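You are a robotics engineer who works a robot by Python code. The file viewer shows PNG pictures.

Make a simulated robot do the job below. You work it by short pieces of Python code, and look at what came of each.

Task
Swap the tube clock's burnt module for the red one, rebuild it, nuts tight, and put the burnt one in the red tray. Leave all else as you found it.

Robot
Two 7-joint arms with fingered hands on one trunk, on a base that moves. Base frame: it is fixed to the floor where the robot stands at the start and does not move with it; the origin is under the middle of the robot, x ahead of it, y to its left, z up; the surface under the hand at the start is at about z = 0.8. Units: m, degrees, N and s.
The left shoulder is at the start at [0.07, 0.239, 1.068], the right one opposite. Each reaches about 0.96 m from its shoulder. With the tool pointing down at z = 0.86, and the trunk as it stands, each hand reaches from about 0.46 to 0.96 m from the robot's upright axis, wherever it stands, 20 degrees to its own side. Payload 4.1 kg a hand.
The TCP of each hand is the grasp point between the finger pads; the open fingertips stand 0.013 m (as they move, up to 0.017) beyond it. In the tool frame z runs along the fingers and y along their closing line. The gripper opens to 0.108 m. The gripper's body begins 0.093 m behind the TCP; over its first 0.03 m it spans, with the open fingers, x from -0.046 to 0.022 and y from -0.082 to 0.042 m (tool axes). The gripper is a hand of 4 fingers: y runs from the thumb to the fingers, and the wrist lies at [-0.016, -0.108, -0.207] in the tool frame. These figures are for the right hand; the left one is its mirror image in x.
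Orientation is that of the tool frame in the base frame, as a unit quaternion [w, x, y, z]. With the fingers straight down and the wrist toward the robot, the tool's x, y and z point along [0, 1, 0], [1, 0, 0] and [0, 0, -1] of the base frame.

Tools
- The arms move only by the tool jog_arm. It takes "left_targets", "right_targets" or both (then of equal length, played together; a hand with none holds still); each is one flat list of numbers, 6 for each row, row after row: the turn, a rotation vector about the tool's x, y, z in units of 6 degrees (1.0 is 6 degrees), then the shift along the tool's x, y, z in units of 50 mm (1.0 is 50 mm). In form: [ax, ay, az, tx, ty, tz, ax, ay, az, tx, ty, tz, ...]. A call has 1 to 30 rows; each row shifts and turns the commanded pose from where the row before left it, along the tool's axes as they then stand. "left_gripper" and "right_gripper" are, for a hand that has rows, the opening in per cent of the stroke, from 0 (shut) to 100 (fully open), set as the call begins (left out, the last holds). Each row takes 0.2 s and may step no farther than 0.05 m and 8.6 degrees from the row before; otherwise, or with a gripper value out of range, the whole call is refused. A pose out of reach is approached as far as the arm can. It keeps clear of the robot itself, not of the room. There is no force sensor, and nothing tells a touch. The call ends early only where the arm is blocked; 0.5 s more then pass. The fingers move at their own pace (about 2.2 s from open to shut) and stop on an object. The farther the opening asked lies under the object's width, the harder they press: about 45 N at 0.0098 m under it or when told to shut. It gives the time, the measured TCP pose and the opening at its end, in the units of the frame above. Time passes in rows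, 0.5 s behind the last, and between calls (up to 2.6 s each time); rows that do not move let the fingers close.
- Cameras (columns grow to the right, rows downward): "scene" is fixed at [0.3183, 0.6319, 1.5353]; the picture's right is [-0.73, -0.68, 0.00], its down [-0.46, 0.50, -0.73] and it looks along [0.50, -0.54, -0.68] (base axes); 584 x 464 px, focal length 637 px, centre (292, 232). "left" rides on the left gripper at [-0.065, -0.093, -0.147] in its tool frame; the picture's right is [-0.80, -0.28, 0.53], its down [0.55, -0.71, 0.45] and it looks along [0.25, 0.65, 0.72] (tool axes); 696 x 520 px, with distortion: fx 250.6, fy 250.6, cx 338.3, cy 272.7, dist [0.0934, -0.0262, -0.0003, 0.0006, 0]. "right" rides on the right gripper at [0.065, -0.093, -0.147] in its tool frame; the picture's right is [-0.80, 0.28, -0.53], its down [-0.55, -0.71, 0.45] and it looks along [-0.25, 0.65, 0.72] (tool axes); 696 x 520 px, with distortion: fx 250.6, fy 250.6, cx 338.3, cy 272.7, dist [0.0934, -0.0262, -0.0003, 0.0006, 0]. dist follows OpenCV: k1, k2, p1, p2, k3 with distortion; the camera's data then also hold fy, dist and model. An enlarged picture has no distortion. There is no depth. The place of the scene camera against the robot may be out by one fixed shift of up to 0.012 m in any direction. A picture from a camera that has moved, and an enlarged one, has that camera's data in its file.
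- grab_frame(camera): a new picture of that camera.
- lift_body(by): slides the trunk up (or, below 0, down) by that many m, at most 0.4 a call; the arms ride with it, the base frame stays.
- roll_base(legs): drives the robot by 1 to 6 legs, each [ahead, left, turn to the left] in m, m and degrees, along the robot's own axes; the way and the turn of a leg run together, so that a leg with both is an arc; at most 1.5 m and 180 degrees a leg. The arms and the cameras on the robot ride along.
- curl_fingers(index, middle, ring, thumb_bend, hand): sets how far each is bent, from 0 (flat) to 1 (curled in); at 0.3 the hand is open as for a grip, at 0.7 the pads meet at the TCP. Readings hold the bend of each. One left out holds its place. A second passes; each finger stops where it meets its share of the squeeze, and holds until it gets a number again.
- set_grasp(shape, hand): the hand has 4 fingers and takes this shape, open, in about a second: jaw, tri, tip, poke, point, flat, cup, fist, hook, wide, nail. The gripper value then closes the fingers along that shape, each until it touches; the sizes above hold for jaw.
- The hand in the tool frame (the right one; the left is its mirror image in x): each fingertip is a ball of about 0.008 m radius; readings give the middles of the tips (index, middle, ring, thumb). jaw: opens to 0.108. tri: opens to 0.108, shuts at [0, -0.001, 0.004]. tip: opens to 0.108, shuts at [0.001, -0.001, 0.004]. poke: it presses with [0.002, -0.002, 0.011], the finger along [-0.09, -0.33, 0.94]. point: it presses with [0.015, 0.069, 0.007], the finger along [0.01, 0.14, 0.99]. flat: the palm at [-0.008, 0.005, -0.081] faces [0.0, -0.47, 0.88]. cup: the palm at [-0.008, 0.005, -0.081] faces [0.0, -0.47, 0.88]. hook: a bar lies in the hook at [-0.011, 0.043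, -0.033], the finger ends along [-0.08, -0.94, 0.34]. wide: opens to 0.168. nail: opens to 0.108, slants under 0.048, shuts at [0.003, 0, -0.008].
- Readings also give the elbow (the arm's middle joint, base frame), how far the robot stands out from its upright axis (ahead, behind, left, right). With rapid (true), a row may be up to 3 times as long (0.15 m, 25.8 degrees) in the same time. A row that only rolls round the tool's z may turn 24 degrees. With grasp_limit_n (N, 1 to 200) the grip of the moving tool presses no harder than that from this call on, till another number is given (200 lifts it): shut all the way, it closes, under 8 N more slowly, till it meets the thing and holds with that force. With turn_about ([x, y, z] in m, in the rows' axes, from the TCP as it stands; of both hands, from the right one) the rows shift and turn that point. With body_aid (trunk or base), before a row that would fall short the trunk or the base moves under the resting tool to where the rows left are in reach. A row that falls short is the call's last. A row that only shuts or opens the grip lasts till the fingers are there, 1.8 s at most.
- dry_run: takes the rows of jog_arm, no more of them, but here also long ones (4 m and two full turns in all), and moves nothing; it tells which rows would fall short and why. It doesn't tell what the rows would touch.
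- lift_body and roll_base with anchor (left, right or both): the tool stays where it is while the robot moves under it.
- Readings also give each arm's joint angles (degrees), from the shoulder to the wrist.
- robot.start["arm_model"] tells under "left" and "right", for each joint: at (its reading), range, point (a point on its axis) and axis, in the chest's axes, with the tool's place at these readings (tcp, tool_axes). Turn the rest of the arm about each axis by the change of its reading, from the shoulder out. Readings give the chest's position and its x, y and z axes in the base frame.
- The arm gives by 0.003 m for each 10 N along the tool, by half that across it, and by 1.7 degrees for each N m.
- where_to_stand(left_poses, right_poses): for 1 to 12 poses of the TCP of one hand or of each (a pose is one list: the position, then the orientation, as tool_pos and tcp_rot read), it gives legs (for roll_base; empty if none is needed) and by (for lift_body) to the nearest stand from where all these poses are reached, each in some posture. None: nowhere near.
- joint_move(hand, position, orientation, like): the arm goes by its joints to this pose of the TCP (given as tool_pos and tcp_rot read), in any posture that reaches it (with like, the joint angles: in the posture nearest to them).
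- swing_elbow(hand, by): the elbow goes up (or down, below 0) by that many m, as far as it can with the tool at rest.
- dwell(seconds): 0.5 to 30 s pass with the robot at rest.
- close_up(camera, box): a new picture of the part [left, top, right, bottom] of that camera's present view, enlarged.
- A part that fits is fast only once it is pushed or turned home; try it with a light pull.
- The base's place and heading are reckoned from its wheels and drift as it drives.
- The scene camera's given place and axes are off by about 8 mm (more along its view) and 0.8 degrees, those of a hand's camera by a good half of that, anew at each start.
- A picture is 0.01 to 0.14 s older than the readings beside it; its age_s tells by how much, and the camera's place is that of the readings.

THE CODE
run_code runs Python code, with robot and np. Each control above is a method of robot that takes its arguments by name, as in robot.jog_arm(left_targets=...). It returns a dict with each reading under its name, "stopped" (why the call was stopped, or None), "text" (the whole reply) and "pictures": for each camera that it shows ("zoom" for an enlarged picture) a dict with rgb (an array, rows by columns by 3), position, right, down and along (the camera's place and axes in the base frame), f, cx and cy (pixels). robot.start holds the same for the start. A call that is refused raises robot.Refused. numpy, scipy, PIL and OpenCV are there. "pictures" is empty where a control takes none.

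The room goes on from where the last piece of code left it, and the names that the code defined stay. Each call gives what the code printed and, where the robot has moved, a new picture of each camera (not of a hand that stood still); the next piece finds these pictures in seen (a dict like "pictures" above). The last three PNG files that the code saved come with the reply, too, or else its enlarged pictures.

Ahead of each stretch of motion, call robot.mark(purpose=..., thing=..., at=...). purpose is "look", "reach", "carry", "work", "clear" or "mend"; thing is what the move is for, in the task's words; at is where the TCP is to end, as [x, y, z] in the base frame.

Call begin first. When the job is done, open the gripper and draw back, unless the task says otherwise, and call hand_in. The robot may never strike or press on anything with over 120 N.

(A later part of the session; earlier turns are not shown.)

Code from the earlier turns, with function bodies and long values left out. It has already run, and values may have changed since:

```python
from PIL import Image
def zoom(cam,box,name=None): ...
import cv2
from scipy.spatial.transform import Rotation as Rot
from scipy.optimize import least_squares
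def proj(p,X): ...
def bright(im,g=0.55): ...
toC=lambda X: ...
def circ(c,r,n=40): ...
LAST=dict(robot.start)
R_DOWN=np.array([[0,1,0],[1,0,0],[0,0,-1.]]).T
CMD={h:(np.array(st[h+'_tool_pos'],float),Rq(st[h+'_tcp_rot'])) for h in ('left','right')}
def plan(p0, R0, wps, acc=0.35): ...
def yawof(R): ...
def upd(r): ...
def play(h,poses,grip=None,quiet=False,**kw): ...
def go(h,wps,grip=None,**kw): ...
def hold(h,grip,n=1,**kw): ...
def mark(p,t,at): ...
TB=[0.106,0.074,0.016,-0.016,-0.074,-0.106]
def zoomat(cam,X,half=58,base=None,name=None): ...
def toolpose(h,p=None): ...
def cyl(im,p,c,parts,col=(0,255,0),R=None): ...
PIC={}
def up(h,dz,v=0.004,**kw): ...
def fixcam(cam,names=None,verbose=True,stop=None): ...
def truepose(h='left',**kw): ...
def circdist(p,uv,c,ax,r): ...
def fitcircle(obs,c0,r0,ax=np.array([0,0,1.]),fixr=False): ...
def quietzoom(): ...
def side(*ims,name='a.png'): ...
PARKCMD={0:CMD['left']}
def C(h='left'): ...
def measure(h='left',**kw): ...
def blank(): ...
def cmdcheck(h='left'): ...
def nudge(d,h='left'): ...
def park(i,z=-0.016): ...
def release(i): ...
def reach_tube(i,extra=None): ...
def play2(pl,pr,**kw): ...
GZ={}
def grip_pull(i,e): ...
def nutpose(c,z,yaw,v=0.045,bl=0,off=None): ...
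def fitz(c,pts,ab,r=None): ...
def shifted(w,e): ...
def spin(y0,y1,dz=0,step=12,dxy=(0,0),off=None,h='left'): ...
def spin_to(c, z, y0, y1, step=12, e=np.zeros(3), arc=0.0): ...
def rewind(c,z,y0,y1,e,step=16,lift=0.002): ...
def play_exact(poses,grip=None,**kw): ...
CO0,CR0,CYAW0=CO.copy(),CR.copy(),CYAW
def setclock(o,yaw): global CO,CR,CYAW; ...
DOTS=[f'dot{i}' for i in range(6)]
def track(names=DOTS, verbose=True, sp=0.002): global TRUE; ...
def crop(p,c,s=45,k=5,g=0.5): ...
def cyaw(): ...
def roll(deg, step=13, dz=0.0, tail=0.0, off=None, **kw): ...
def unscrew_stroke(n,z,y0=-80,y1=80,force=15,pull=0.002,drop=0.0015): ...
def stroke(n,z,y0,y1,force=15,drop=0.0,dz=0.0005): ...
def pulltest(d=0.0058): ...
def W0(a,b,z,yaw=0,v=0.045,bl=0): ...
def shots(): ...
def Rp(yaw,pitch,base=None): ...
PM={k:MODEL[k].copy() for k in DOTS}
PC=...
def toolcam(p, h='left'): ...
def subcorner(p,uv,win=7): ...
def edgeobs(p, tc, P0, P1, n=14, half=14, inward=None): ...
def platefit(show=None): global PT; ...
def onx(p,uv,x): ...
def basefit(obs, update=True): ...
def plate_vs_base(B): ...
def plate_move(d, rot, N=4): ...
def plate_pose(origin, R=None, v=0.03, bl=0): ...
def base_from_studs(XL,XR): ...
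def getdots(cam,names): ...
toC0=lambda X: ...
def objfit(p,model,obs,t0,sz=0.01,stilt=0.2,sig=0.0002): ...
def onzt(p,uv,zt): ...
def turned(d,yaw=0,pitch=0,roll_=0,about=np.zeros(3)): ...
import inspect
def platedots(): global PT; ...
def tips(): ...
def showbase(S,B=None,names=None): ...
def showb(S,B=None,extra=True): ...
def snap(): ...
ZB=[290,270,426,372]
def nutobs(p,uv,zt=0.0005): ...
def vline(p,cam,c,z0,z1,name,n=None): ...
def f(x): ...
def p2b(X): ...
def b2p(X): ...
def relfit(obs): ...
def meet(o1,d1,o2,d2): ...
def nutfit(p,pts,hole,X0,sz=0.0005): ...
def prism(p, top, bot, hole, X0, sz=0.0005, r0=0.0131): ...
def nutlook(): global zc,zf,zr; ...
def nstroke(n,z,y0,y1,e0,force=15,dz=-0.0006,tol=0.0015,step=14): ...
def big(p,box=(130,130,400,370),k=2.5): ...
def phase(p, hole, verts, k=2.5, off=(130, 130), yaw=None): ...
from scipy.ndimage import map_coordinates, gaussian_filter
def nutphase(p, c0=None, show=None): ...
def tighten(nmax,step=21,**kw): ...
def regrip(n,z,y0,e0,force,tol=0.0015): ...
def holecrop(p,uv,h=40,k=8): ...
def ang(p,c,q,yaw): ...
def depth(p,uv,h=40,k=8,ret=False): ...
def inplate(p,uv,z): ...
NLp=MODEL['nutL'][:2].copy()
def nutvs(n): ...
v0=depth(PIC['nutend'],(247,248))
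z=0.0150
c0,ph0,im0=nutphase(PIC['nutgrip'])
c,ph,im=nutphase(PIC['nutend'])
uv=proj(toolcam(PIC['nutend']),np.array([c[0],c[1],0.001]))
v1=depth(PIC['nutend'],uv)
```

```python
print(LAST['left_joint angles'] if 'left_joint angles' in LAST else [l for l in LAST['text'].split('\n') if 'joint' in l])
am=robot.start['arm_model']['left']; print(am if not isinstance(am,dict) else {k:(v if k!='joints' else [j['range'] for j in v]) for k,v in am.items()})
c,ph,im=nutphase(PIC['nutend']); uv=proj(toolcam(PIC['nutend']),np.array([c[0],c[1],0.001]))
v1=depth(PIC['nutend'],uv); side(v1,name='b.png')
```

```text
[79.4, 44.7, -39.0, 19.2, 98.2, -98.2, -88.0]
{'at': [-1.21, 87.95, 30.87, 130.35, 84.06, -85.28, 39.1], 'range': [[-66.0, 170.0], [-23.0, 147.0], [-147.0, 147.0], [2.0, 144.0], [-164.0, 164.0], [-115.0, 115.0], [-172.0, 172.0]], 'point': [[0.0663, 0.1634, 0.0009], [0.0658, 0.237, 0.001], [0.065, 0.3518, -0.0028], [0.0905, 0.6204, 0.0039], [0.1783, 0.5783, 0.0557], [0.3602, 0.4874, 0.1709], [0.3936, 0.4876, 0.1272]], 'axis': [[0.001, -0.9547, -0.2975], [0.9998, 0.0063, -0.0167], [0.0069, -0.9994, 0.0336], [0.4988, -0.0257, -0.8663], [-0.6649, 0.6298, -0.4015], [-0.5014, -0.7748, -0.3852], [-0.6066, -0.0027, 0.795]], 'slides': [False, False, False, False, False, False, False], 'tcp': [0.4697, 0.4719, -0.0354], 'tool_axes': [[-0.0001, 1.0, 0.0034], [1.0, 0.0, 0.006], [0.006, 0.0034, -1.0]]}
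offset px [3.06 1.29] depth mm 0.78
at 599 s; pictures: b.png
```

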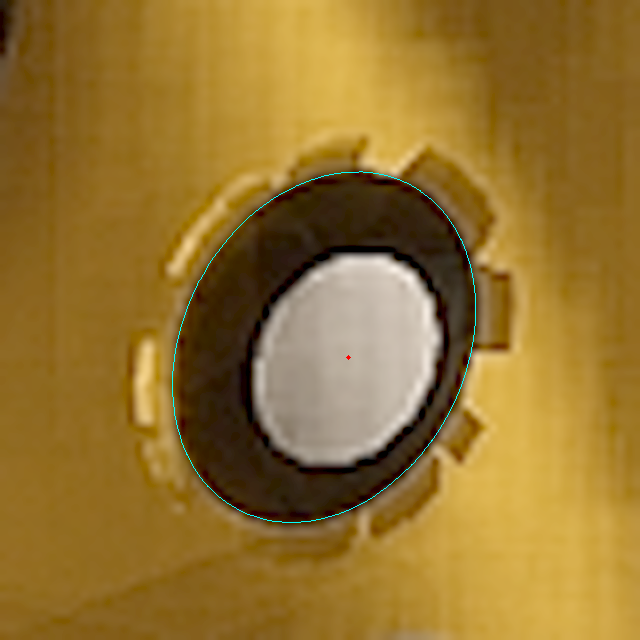

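```python
mark('work','left nut',nutpose(NLp,0.015,20)[0])
# keep the hand where it truly is while it lets go, then wind back
regrip(NLp,0.0150,20,[0.0016,-0.0014,0.0014],22,tol=0.0025)
c,ph,im=nutphase(PIC['nutopen']); print('open phase',c,ph)
uv=proj(toolcam(PIC['nutopen']),np.array([c[0],c[1],0.001])); v1=depth(PIC['nutopen'],uv); side(v1,name='b.png')
tighten(3)
print([l for l in LAST['text'].split('\n') if l.startswith('left_finger')])
```

```text
left t=603.1 C=[0.0784 0.1333 0.0143] yaw=19.7 err_mm(C)=[-0.1 -1.2  0.7] rot=[ 0.01 -0.16 -0.27] open=0.0344 stop=None
off [ 0.1  0.4 -0.3] err [ 1.5 -1.8  1.7]
open phase [0.0004 0.0001] 6.037115654884316
offset px [2.93 1.56] depth mm 0.78
left t=605.9 C=[0.0794 0.1348 0.014 ] yaw=-1.5 err_mm(C)=[1.  0.  0.4] rot=[ 0.14 -0.18 -0.45] open=0.0154 stop=None
track L3 S3 res=0.5 clock shift=[12.8  2.7] yaw=-3.32 | true C=[0.0795 0.1339 0.0145] yaw=-1.47 err=[ 1.2 -0.8  0.9] cam n=[-0.9 -0.5 -1.2]
lag 16.1 clock turned -0.04 centre [-0.2  0.6]
['left_fingertips: [[-0.0111, 0.0151, 0.0046], [0.0104, 0.0143, 0.0026], [0.0282, -0.0035, -0.071], [0.0, -0.0153, 0.0023]]']
at 606 s; pictures: scene, left, b.png, a.png
```

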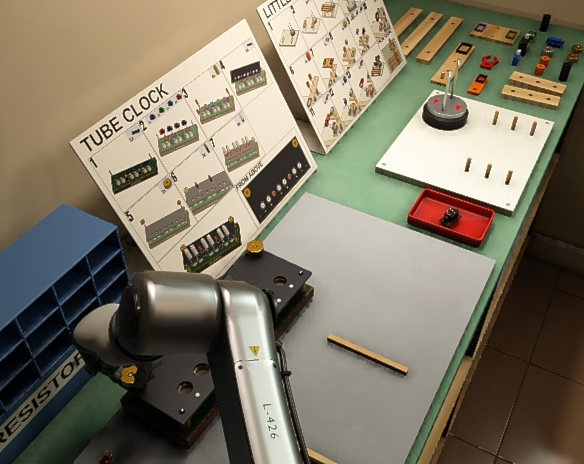

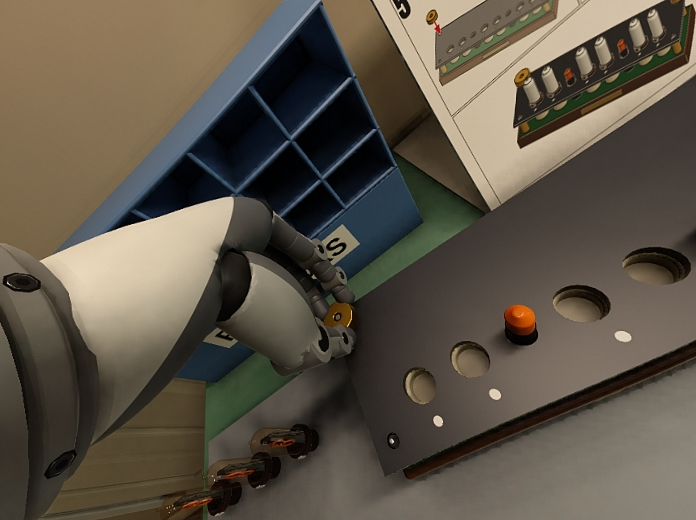

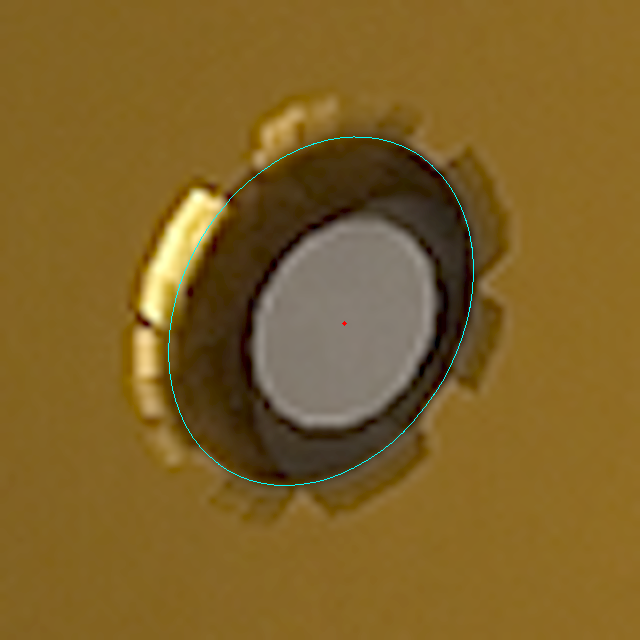

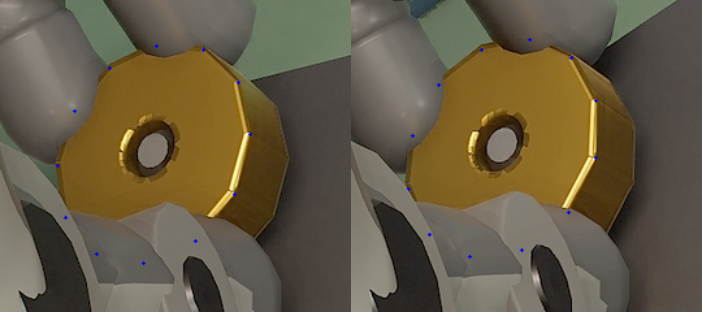

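```python
mark('work','left nut',CMD['left'][0])
tighten(1); a=np.asarray(Image.open('a.png')).copy(); y_=CYAW
print([l for l in LAST['text'].split('\n') if l.startswith('left_finger')])
```

```text
left t=607.2 C=[0.0812 0.1355 0.0125] yaw=-22.5 err_mm(C)=[ 2.9  0.6 -1.1] rot=[-0.05 -0.16 -0.55] open=0.0155 stop=None
track L5 S3 res=0.6 clock shift=[13.1  2.7] yaw=-3.45 | true C=[0.0796 0.1343 0.0148] yaw=-22.36 err=[ 1.8 -0.7  1.2] cam n=[-1.   0.3  1. ]
lag 4.6 clock turned -0.13 centre [-0.3  0.6]
['left_fingertips: [[-0.0111, 0.0151, 0.0046], [0.0111, 0.0128, 0.0024], [0.0282, -0.0035, -0.071], [0.0, -0.0153, 0.0023]]']
at 607 s; pictures: scene, left, a.png
```

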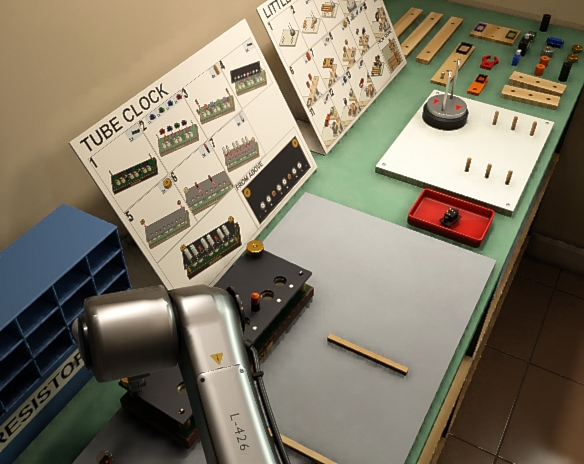

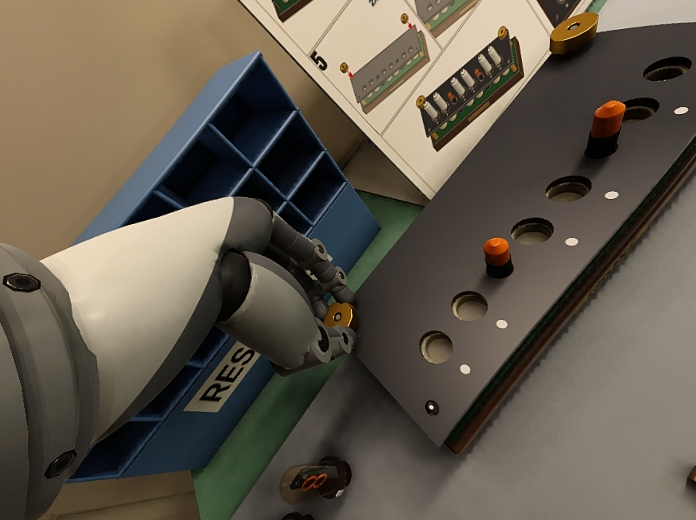

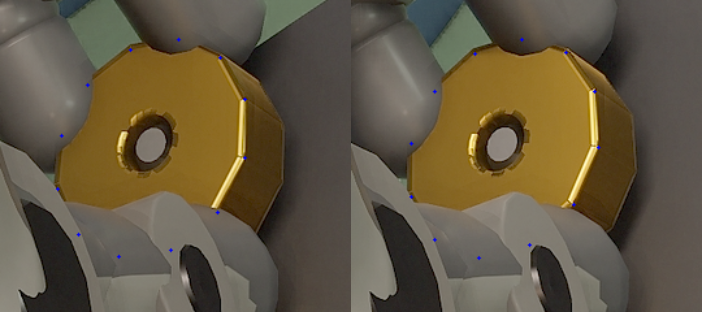

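```python
mark('clear','left nut',CMD['left'][0])
hold('left',40)
track(names=DOTS)
pz=zoom('left',ZB); c,ph,im=nutphase(pz); print(c,ph)
uv=proj(toolcam(pz),np.array([c[0],c[1],0.001])); v1=depth(pz,uv)
side(PIC['t5grip'],PIC['t5up'],name='a.png'); side(PIC['t5down'],PIC['t5rel'],name='b.png')
for i in range(6): print(i,toC0(PARKCMD[i][0]),round(yawof(PARKCMD[i][1])-np.degrees(CYAW0),1))
zoomat('scene',W0(0.02,0.25,-0.03)[0],half=90,name='c.png')
```

```text
left t=608.7 C=[0.0792 0.1337 0.0142] yaw=-22.7 err_mm(C)=[ 1.4 -1.3  0.6] rot=[ 0.   0.  -0.8] open=0.0438 stop=None
track L5 S3 res=0.2 clock shift=[13.   2.7] yaw=-3.46 | true C=[0.0797 0.133  0.0147] yaw=-22.60 err=[ 1.9 -2.1  1.1] cam n=[-0.2  1.1  0.1]
[0.0009 0.    ] 28.279681882367594
offset px [2.7  1.76] depth mm 0.76
0 [ 0.0614  0.3199 -0.0165] -0.1
1 [ 0.0613  0.2749 -0.017 ] -0.1
2 [ 0.0613  0.2299 -0.0162] -0.1
3 [-0.0236  0.32   -0.017 ] -0.1
4 [-0.0237  0.275  -0.0165] -0.1
5 [-0.0237  0.23   -0.0165] -0.1
at 609 s; pictures: scene, left, a.png, b.png, c.png
```

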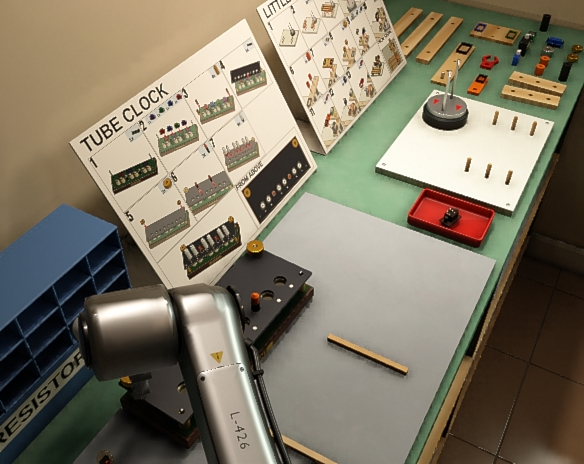

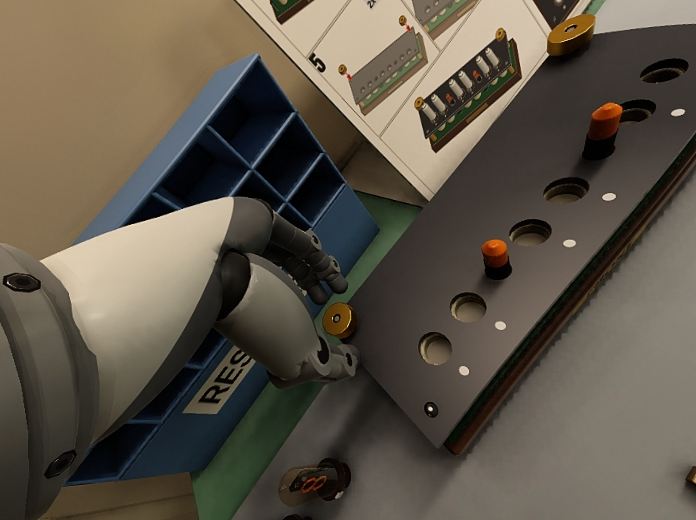

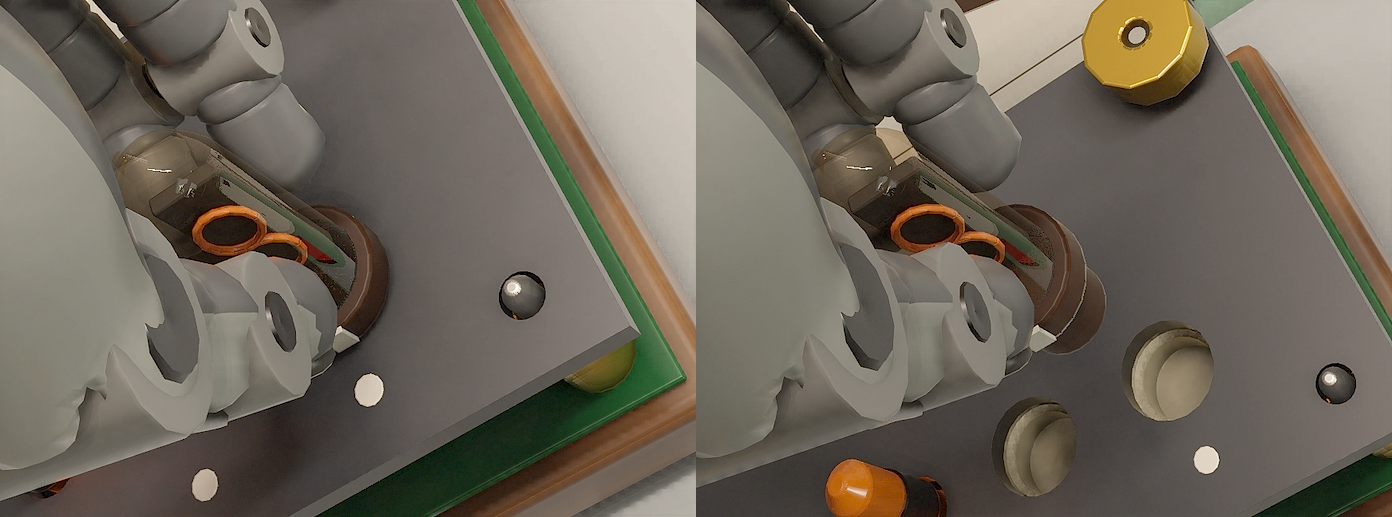

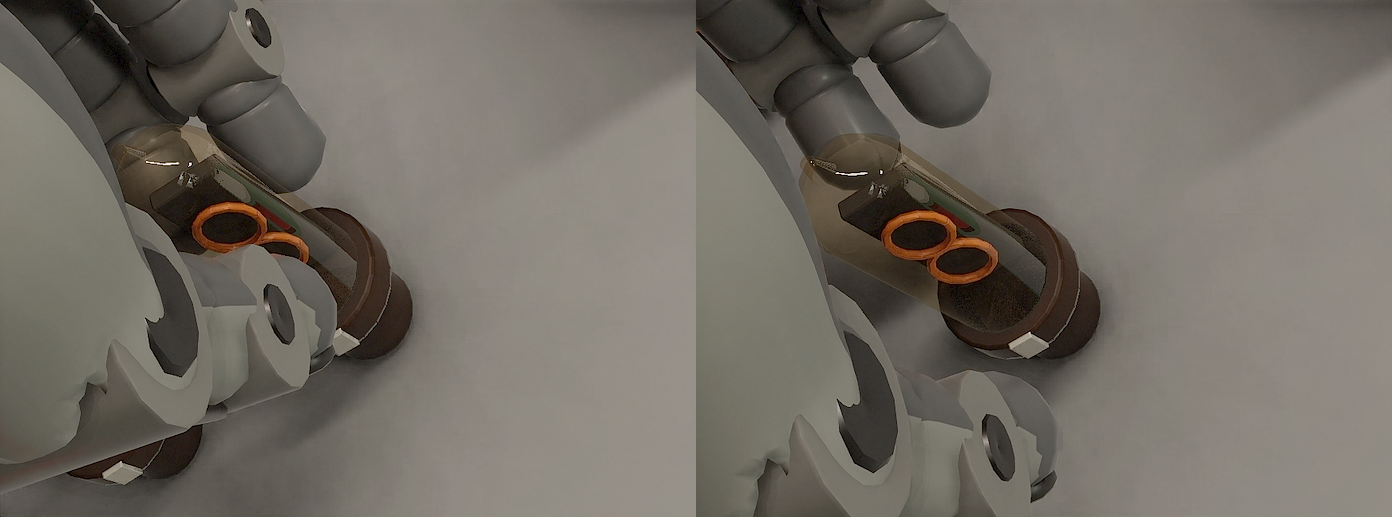

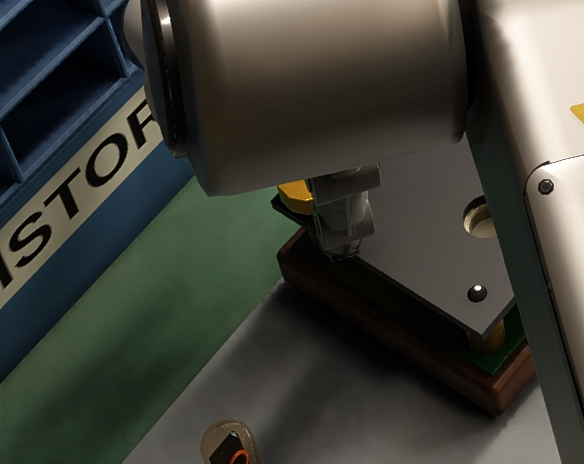

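```python
def crop2(p,box=(130,110,450,380),k=2.1):
    return cv2.resize(bright(p['rgb'])[box[1]:box[3],box[0]:box[2]],None,fx=k,fy=k,interpolation=cv2.INTER_CUBIC)
def chroma(p):
    g=cv2.GaussianBlur(np.asarray(p['rgb']).astype(np.float32),(0,0),0.8)+3
    return np.log(g[...,0]/g[...,1])
ims=[]
for k in ('t5rel','t5up'):
    c=chroma(PIC[k]); ims.append(np.repeat(cv2.resize(np.clip(c*500,0,255).astype(np.uint8)[110:380,130:450],None,fx=2.1,fy=2.1)[...,None],3,2))
side(*ims,name='b.png'); side(crop2(PIC['t5rel']),crop2(PIC['t5up']),name='a.png')
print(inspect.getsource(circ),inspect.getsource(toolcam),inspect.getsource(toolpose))
```

```text
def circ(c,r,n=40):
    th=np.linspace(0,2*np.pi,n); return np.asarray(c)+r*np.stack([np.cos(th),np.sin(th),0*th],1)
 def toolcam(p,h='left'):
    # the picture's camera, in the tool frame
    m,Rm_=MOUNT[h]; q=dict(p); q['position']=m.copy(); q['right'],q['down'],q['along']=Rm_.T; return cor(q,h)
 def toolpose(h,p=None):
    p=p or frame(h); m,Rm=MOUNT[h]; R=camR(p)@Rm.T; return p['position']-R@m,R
at 609 s; pictures: b.png, a.png
```

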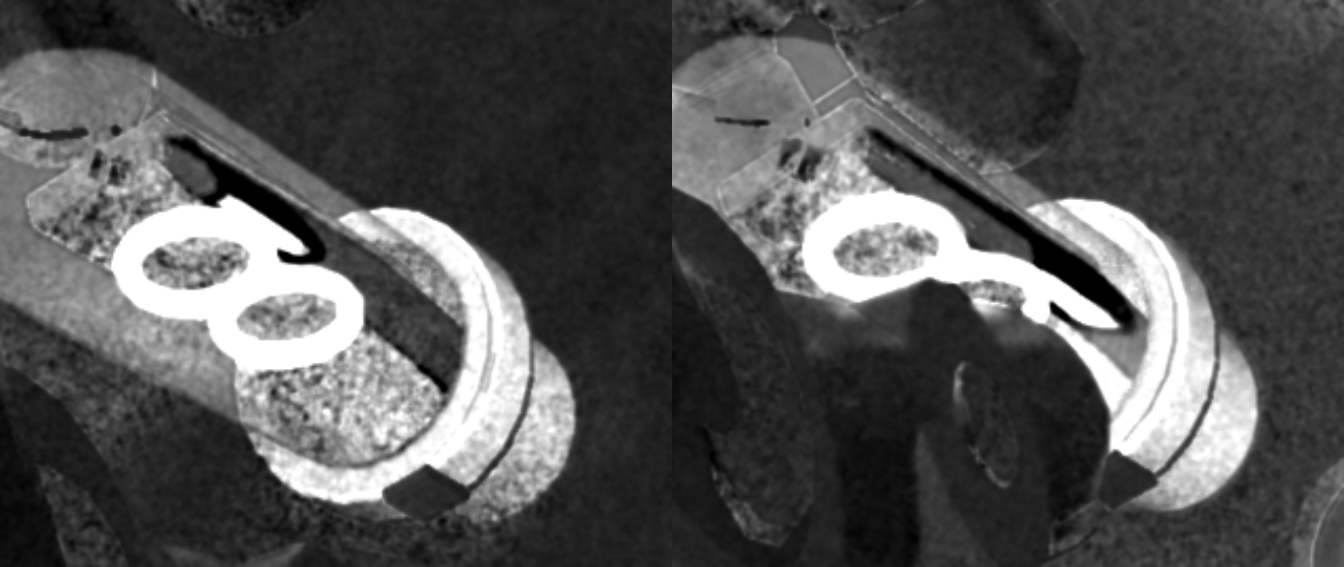

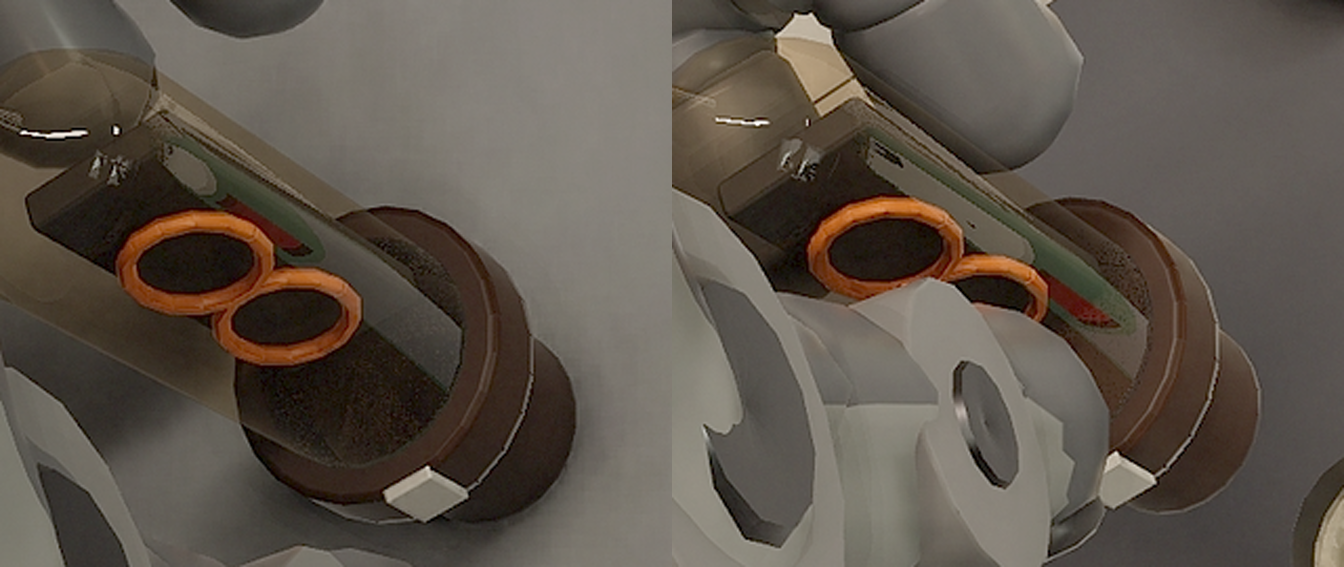

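```python
TG=dict(h1=0.012,h2=0.018,rc=0.0115,rp=0.008,xr=-0.004,zr=0.041)
R_T=R_DOWN.T   # tube axes (a,b,z) in the tool frame when upright
def ringcentre(p,guess):
    g=np.asarray(p['rgb']).astype(np.float32)+2; m=((g[...,0]/g[...,1]>1.55)&(g[...,0]/g[...,2]>2.6)&(g[...,1]/g[...,2]>1.45)&(g[...,0]>0.45*np.percentile(g[...,0],99))).astype(np.uint8)
    m=cv2.morphologyEx(m,cv2.MORPH_CLOSE,np.ones((3,3),np.uint8))
    n,l,st,cc=cv2.connectedComponentsWithStats(1-m,connectivity=4); c=[(np.linalg.norm(cc[i]-guess),i) for i in range(1,n) if 450<st[i,4]<2200]
    if not c: return None
    c=[x for x in c if x[0]<45]
    if not c: return None
    i=min(c,key=lambda x:cc[x[1]][0])[1]; return cc[i]
def silh(tc,t,R,G):
    th=np.linspace(0,2*np.pi,73)[:-1]; cs=np.c_[np.cos(th),np.sin(th)]; out=[]
    for r,z0,z1 in ((G['rc'],G['h1'],G['h2']),(G['rp'],0,G['h1'])):
        P=np.vstack([np.c_[cs*r,np.full(72,z)] for z in (z0,z1)]); uv=proj(tc,t+P@R.T); out.append(uv[cv2.convexHull(uv.astype(np.float32),returnPoints=False)[:,0]])
    return out
def sdist(H,q):
    e=np.roll(H,-1,0)-H; n=np.c_[e[:,1],-e[:,0]]; n/=np.linalg.norm(n,axis=1)[:,None]+1e-12
    if np.mean(((H.mean(0)-H)*n).sum(1))>0: n=-n
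    return ((q[:,None]-H[None])*n[None]).sum(2).max(1)
def tubeobs(p,t,R,G,half):
    tc=toolcam(p); c=chroma(p); H=silh(tc,t,R,G); c0=proj(tc,t+R@np.array([0,0,G['h1']])); ax=proj(tc,t)-c0; a0=np.arctan2(ax[1],ax[0]); pts=[]
    for a in np.r_[np.arange(-112,38,3.0)]:
        d=np.array([np.cos(a0+np.radians(a)),np.sin(a0+np.radians(a))]); r=np.arange(20,140,0.5); q=c0+r[:,None]*d; sd=np.minimum(sdist(H[0],q),sdist(H[1],q)); r0=r[np.argmax(sd>0)]
        rr=np.arange(r0-half,r0+half,0.5); q=c0+rr[:,None]*d; v=map_coordinates(c,q.T[::-1],order=1); k=np.r_[np.ones(8),-np.ones(8)]/8
        s=np.correlate(v,k,'valid'); tail=np.array([np.max(v[j+10:min(len(v),j+24)]) for j in range(len(s))]); s=s-2*np.clip(tail-0.2,0,None); j=np.argmax(s)
        if s[j]>0.12: pts.append(c0+(rr[j+7]+0.25)*d)
    return np.array(pts)
def tubefit(p,zb=0.0436,sz=0.0006,G=None,t0=None,stilt=0.1,quiet=False,draw=True):
    G=G or TG; tc=toolcam(p); t=np.array([0,0.001,zb]) if t0 is None else np.array(t0,float); R=R_T.copy()
    ring=ringcentre(p,proj(tc,t+R@np.array([G['xr'],0,G['zr']])))
    x=np.r_[t,0,0]
    if ring is not None:
        X=onzt(p,ring,zb-G['zr']); x[:2]=(X-R@np.array([G['xr'],0,G['zr']]))[:2]
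    for half in (22,10,6):
        pts=tubeobs(p,x[:3],R_T@Rot.from_rotvec([x[3],x[4],0]).as_matrix(),G,half)
        def f(x):
            R=R_T@Rot.from_rotvec([x[3],x[4],0]).as_matrix(); H=silh(tc,x[:3],R,G); rs=list(np.minimum(sdist(H[0],pts),sdist(H[1],pts))/1.0)
            if ring is not None: rs+=list((proj(tc,x[:3]+R@np.array([G['xr'],0,G['zr']]))-ring)/0.4)
            return np.array(rs+[(x[2]-zb)/sz*3,x[3]/stilt,x[4]/stilt])
        s=least_squares(f,x,x_scale=0.001,loss='soft_l1',f_scale=1.5); x=s.x
    R=R_T@Rot.from_rotvec([x[3],x[4],0]).as_matrix(); t=x[:3]
    if not quiet: print(f"tube: plug(tool) {(t*1e3).round(1)} tilt(a,b) {np.degrees(x[3:]).round(1)} n={len(pts)} res={np.median(np.abs(s.fun[:len(pts)])):.2f} ring={None if ring is None else ring.round(0)}")
    im=bright(p['rgb']).copy()
    if draw:
        for H in silh(tc,t,R,G): cv2.polylines(im,[H.round().astype(np.int32)],True,(0,255,255),1)
        for q in pts: im[int(round(q[1])),int(round(q[0]))]=(255,0,0)
        if ring is not None: cv2.circle(im,(int(round(ring[0])),int(round(ring[1]))),2,(0,255,0),-1)
    return t,R,im,(pts,ring)
ims=[]; OB={}
for i in range(6):
    t,R,im,ob=tubefit(PIC[f't{i}rel'],zb=0.0425); OB[i]=(t,ob); ims.append(cv2.resize(im[130:400,150:450],None,fx=1.5,fy=1.5))
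Image.fromarray(np.vstack([np.hstack(ims[:3]),np.hstack(ims[3:])])).save('a.png'); print(GZ)
```

```text
tube: plug(tool) [ 0.7  1.6 42.7] tilt(a,b) [-1.8  7.5] n=44 res=0.95 ring=[233. 237.]
tube: plug(tool) [-0.1  1.9 42.7] tilt(a,b) [-1.7  7.7] n=41 res=0.71 ring=[235. 231.]
tube: plug(tool) [-0.1  0.6 42.7] tilt(a,b) [-1.5  7.4] n=40 res=1.01 ring=[240. 239.]
tube: plug(tool) [ 3.1  0.2 42.8] tilt(a,b) [-2.2  7.9] n=44 res=0.85 ring=[221. 252.]
tube: plug(tool) [ 5.1  3.6 42.6] tilt(a,b) [ 7.5 -2.9] n=26 res=1.27 ring=[256. 262.]
tube: plug(tool) [ 1.9  2.6 42.7] tilt(a,b) [-2.1  7.7] n=45 res=0.91 ring=[224. 235.]
{2: np.float64(0.030108866336433504), 3: np.float64(0.028713363336813957), 4: np.float64(0.029391470250116125), 5: np.float64(0.030192324072858212)}
at 609 s; pictures: a.png
```

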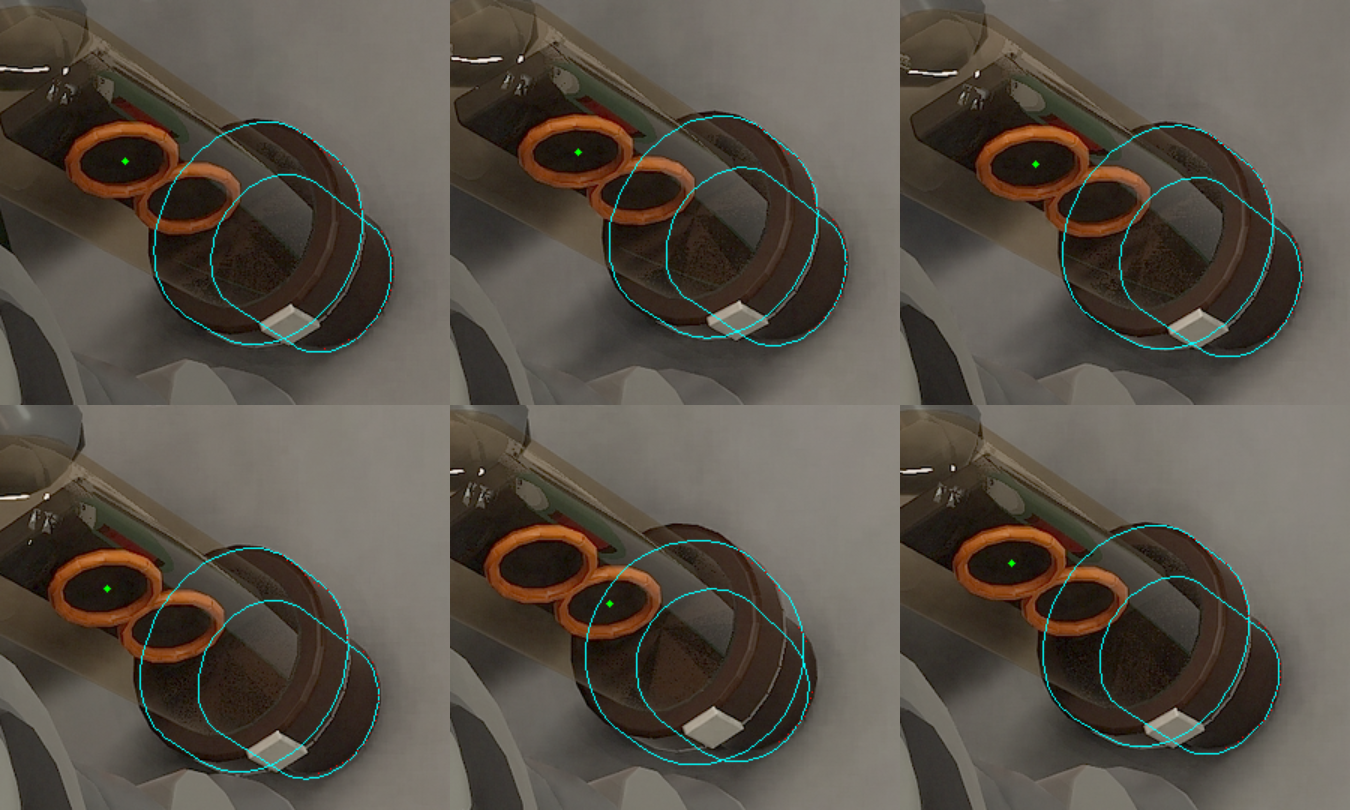

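```python
ids=[0,1,2,3,5]; keys=['h1','h2','rc','rp','xr','zr']
def f(x):
    G=dict(zip(keys,x[:6])); rs=[]
    for j,i in enumerate(ids):
        tc=toolcam(PIC[f't{i}rel']); t=np.r_[x[6+2*j:8+2*j],0.0425]; pts,ring=OB[i][1]; H=silh(tc,t,R_T,G)
        rs+=list(np.minimum(sdist(H[0],pts),sdist(H[1],pts))); rs+=list((proj(tc,t+R_T@np.array([G['xr'],0,G['zr']]))-ring)/0.4)
    return np.array(rs+[(x[2]-0.0115)/0.0002,(x[3]-0.008)/0.0002,(x[0]-0.012)/0.0005])
s=least_squares(f,np.r_[[TG[k] for k in keys],np.concatenate([OB[i][0][:2] for i in ids])],x_scale=0.001,loss='soft_l1')
TG=dict(zip(keys,s.x[:6])); print({k:round(v*1e3,2) for k,v in TG.items()},np.median(np.abs(s.fun)))
ims=[]
for i in range(6):
    t,R,im,ob=tubefit(PIC[f't{i}rel'],zb=0.0425); ims.append(cv2.resize(im[130:400,150:450],None,fx=1.5,fy=1.5))
Image.fromarray(np.vstack([np.hstack(ims[:3]),np.hstack(ims[3:])])).save('a.png')
ims=[]
for i in range(6):
    t,R,im,ob=tubefit(PIC[f't{i}up'],zb=0.0425); ims.append(cv2.resize(im[130:400,150:450],None,fx=1.5,fy=1.5))
Image.fromarray(np.vstack([np.hstack(ims[:3]),np.hstack(ims[3:])])).save('b.png')
```

```text
{'h1': np.float64(14.4), 'h2': np.float64(32.53), 'rc': np.float64(11.34), 'rp': np.float64(7.89), 'xr': np.float64(-1.22), 'zr': np.float64(43.8)} 0.3580976617801681
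tube: plug(tool) [ 0.4  2.1 42.5] tilt(a,b) [ 0. -0.] n=46 res=0.28 ring=[233. 237.]
tube: plug(tool) [-0.5  2.7 42.5] tilt(a,b) [-0.2  0. ] n=44 res=0.36 ring=[235. 231.]
tube: plug(tool) [-0.5  1.3 42.6] tilt(a,b) [ 0.1 -0.3] n=41 res=0.45 ring=[240. 239.]
tube: plug(tool) [ 2.7  0.8 42.5] tilt(a,b) [-0.2  0.2] n=46 res=0.28 ring=[221. 252.]
tube: plug(tool) [ 3.2  3.9 42.5] tilt(a,b) [-0.4  0.4] n=45 res=0.34 ring=[212. 236.]
tube: plug(tool) [ 1.6  3.2 42.5] tilt(a,b) [-0. -0.] n=47 res=0.39 ring=[224. 235.]
tube: plug(tool) [ 0.1  1.1 42.5] tilt(a,b) [ 0.6 -0.2] n=48 res=0.29 ring=None
tube: plug(tool) [-0.2  1.9 42.5] tilt(a,b) [-0.   0.7] n=48 res=0.24 ring=None
tube: plug(tool) [-0.5  0.7 42.5] tilt(a,b) [ 0.1 -0.3] n=48 res=0.27 ring=None
tube: plug(tool) [ 1.7  0.8 42.5] tilt(a,b) [0.9 0. ] n=50 res=0.22 ring=None
tube: plug(tool) [ 0.6  2.7 42.5] tilt(a,b) [-0.8  0.8] n=48 res=0.20 ring=None
tube: plug(tool) [ 0.5  3.5 42.5] tilt(a,b) [ 0.2 -0.4] n=40 res=0.37 ring=None
at 609 s; pictures: a.png, b.png
```

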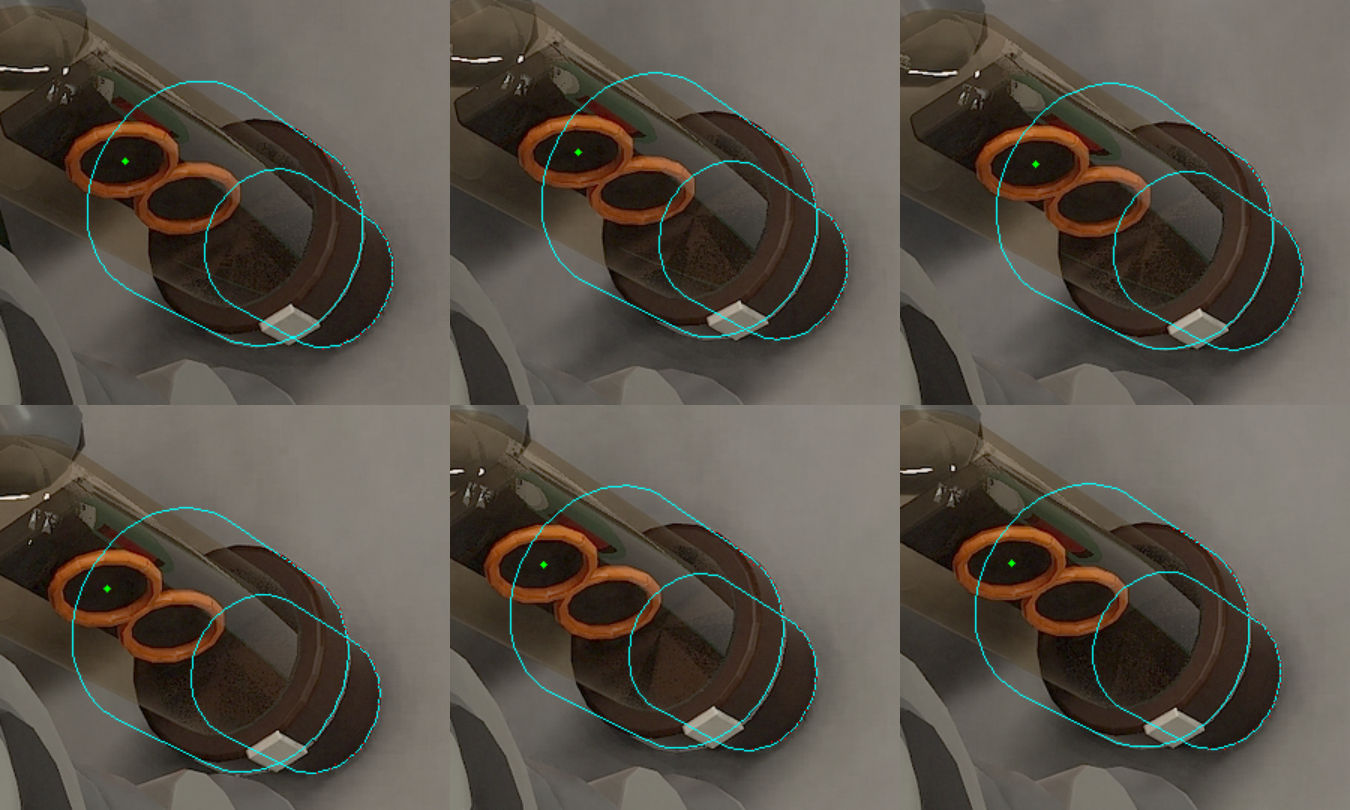

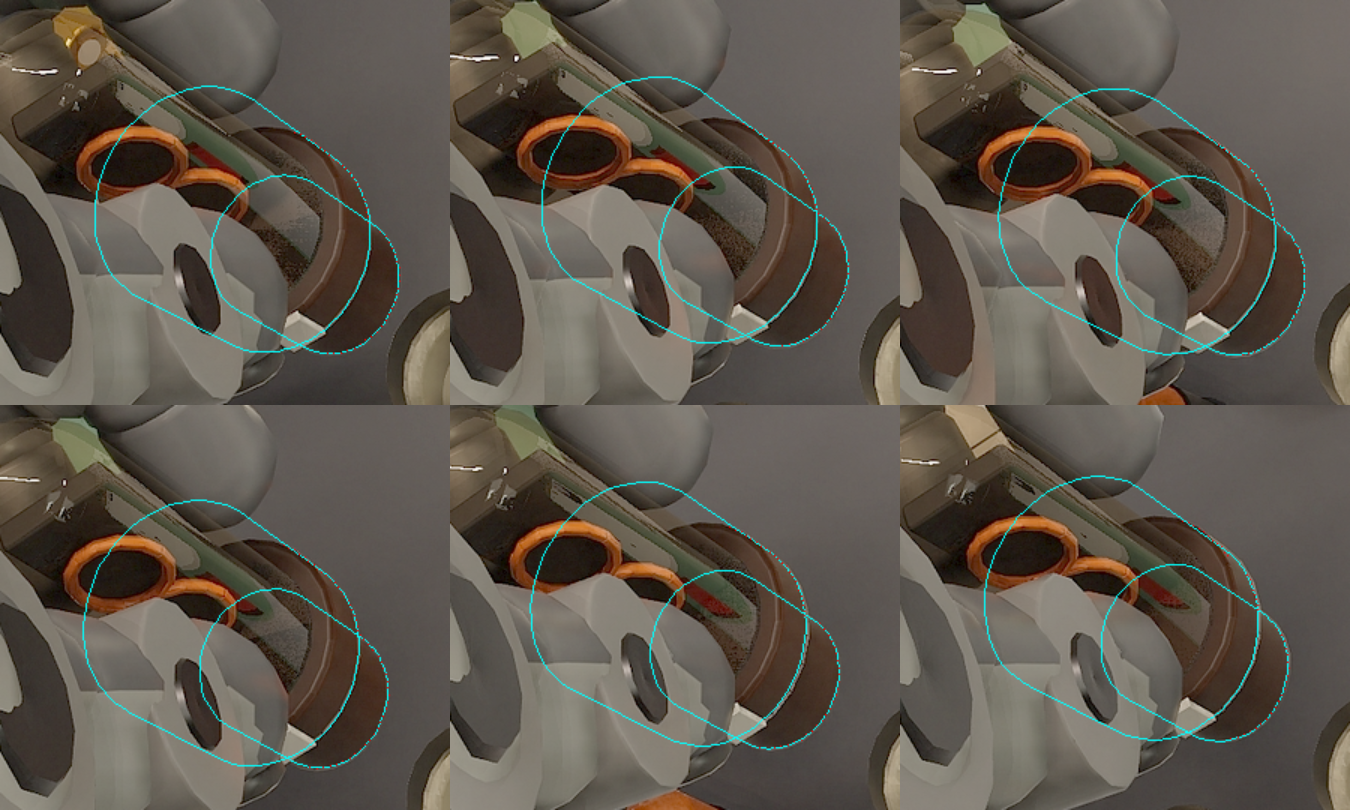

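```python
TG['h2']=TG['h1']+0.006
p=PIC['t5grip']; sv=(CO.copy(),CYAW); setclock(CO0,CYAW0)
t,R=relfit([(p,PM['dot5'],(369.5,390)),(p,PM['dot4'],(204.5,485)),(p,PC['FR'],(630,325))])
setclock(*sv)
up5=tubefit(PIC['t5up'],zb=0.0425)
for zb in (0.0415,0.0425,0.0435):
    tt,RR,im,ob=tubefit(PIC['t5down'],zb=zb,quiet=True); 
    print(zb,'down',(tt*1e3).round(1))
# collar of the seated tube only
tc=toolcam(p); c=chroma(p); ims=[]
for zbot in (-0.012,-0.013,-0.0144):
    im=bright(p['rgb']).copy(); H=silh(tc,t+R@np.array([0.0187,TB[5],zbot]),R,TG); cv2.polylines(im,[H[0].round().astype(np.int32)],True,(0,255,255),1); ims.append(cv2.resize(im[180:380,260:420],None,fx=2.8,fy=2.8))
side(*ims,name='a.png')
print('seat in tool',((t+R@np.array([0.0187,TB[5],-0.012]))*1e3).round(1))
```

```text
relfit res [0.4 0.4 0.6] x mm [-0.4 -0.9  0.7] rot [-0.01 -0.    0.03] TCP [  15.8 -106.1   28.9]
tube: plug(tool) [ 0.5  3.5 42.5] tilt(a,b) [ 0.3 -0.1] n=40 res=0.43 ring=None
0.0415 down [ 0.   1.9 41.5]
0.0425 down [ 0.3  2.3 42.5]
0.0435 down [ 0.6  2.7 43.5]
seat in tool [-0.   2.9 40.9]
at 609 s; pictures: a.png
```

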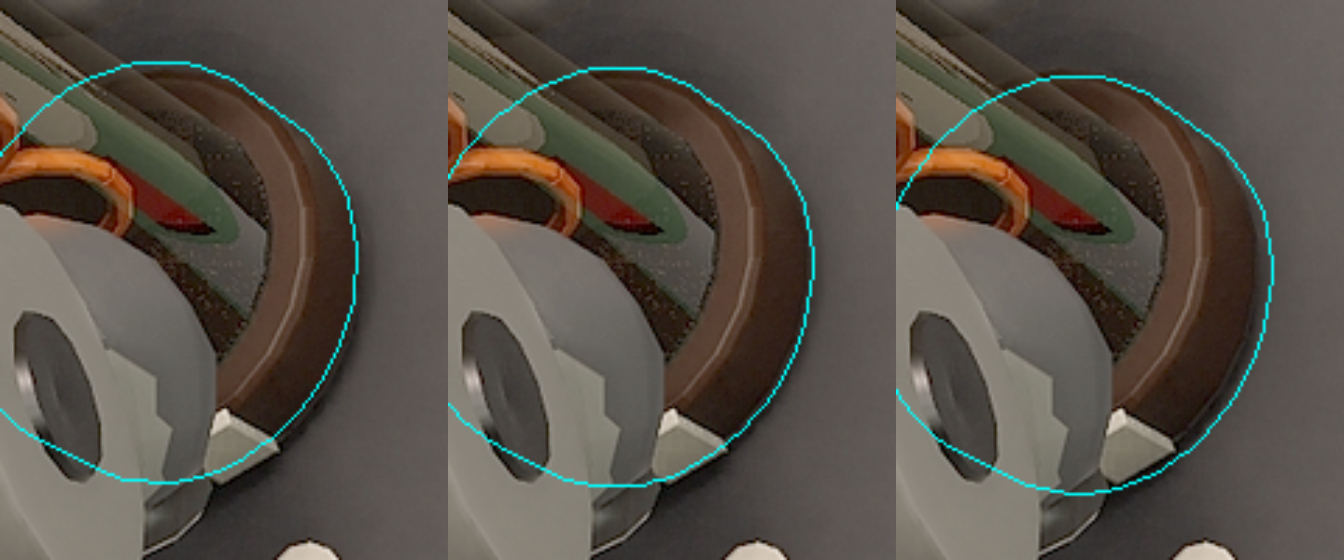

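```python
TG['h2']=TG['h1']+0.0052
RELO={0:(0.4,2.1),1:(-0.5,2.7),2:(-0.5,1.3),3:(2.7,0.8),4:(3.2,3.9),5:(1.6,3.2)}
ZM=-0.056; TWANT=np.array([0.0004,0.0018]); ZBH={}
def fetch(i,zup,first=None):
    p,R=CMD['left']; q,Rq=PARKCMD[i]; tgt=q+Rq@np.r_[np.array(RELO[i])*1e-3-TWANT,0]; tgt[2]=CO[2]-0.016
    a=p.copy(); a[2]=CO[2]+zup; b=tgt.copy(); b[2]=CO[2]+max(0.05,zup-0.02)
    mark('reach',f'tube {i+1}',tgt)
    poses=plan(p,R,[(a,R,0.022,0.012 if first else 0.006),(b,Rq,0.048,0.022),(tgt,Rq,0.025)])
    for x,_ in poses: print(toC0(x).round(3),end=' ')
    print(); play('left',poses,grip=38)
    return look_parked(i)
def look_parked(i):
    e=track(names=DOTS); z=toC(TRUE[0])[2]; ZBH[i]=z-ZM
    p=zoom('left',ZB); t,R,im,ob=tubefit(p,zb=ZBH[i],stilt=0.01); Image.fromarray(im).save('a.png'); return t
t=fetch(5,0.052,first=True)
```

```text
[0.099 0.133 0.026] [0.098 0.134 0.047] [0.074 0.153 0.052] [0.041 0.18  0.051] [0.007 0.207 0.05 ] [-0.02   0.229  0.041] [-0.022  0.231  0.017] [-0.022  0.231 -0.005] [-0.022  0.231 -0.016] 
left t=611.5 C=[-0.0481  0.2261 -0.0141] yaw=3.0 err_mm(C)=[1.  0.1 1.9] rot=[ 0.08 -0.09 -0.4 ] open=0.0412 stop=None
track L4 S6 res=0.3 clock shift=[13.   2.7] yaw=-3.45 | true C=[-0.0464  0.225  -0.0128] yaw=2.88 err=[ 2.6 -0.9  3.2] cam n=[ 0.5 -0.5  0.8]
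tube: plug(tool) [ 1.4 -3.7 43.2] tilt(a,b) [ 0.2 -0.2] n=44 res=0.33 ring=[242. 276.]
at 612 s; pictures: scene, left, a.png
```

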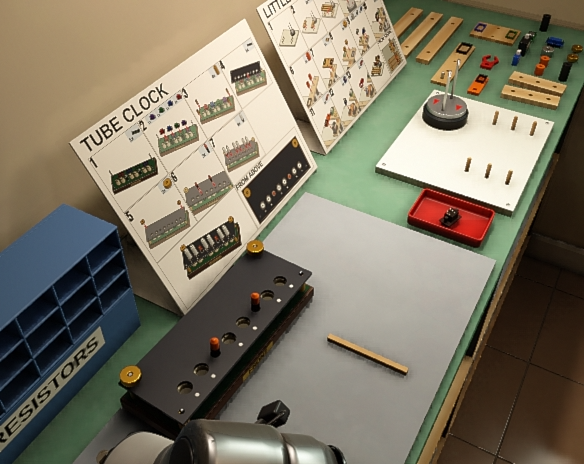

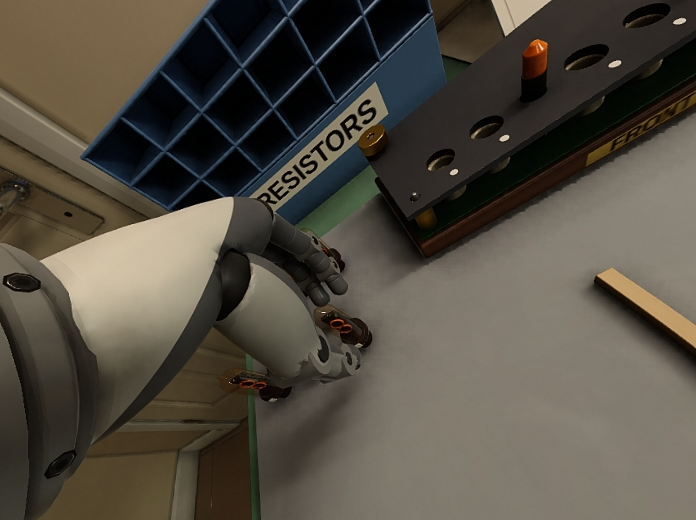

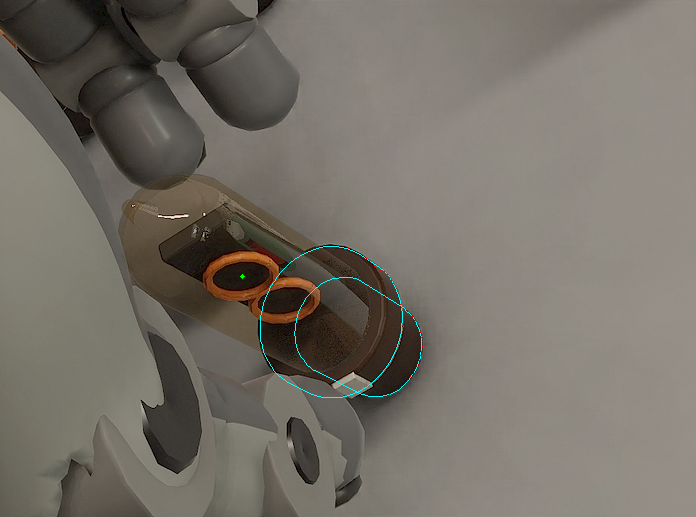

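```python
TWANT=np.array([0.0004,0.0012])
def centre(i,t,grip=30):
    p,R=CMD['left']; d=np.r_[t[:2]-TWANT,0.0]; d[2]=np.clip(ZBH[i]-0.0422,-0.002,0.002)
    mark('reach',f'tube {i+1}',p+R@d); go('left',[(p+R@d,R,0.004)],grip=grip,grasp_limit_n=15); return look_parked(i)
t=centre(5,t)
```

```text
left t=612.4 C=[-0.0531  0.2255 -0.015 ] yaw=3.0 err_mm(C)=[ 0.9 -1.2  2. ] rot=[ 0.08 -0.09 -0.4 ] open=0.0314 stop=None
track L4 S6 res=0.4 clock shift=[13.1  2.7] yaw=-3.45 | true C=[-0.052   0.2253 -0.0148] yaw=2.83 err=[ 2.1 -1.4  2.2] cam n=[-1.1 -0.3 -0.4]
tube: plug(tool) [ 0.7  2.1 41.3] tilt(a,b) [ 0.1 -0.3] n=47 res=0.42 ring=[227. 236.]
at 612 s; pictures: scene, left, a.png
```

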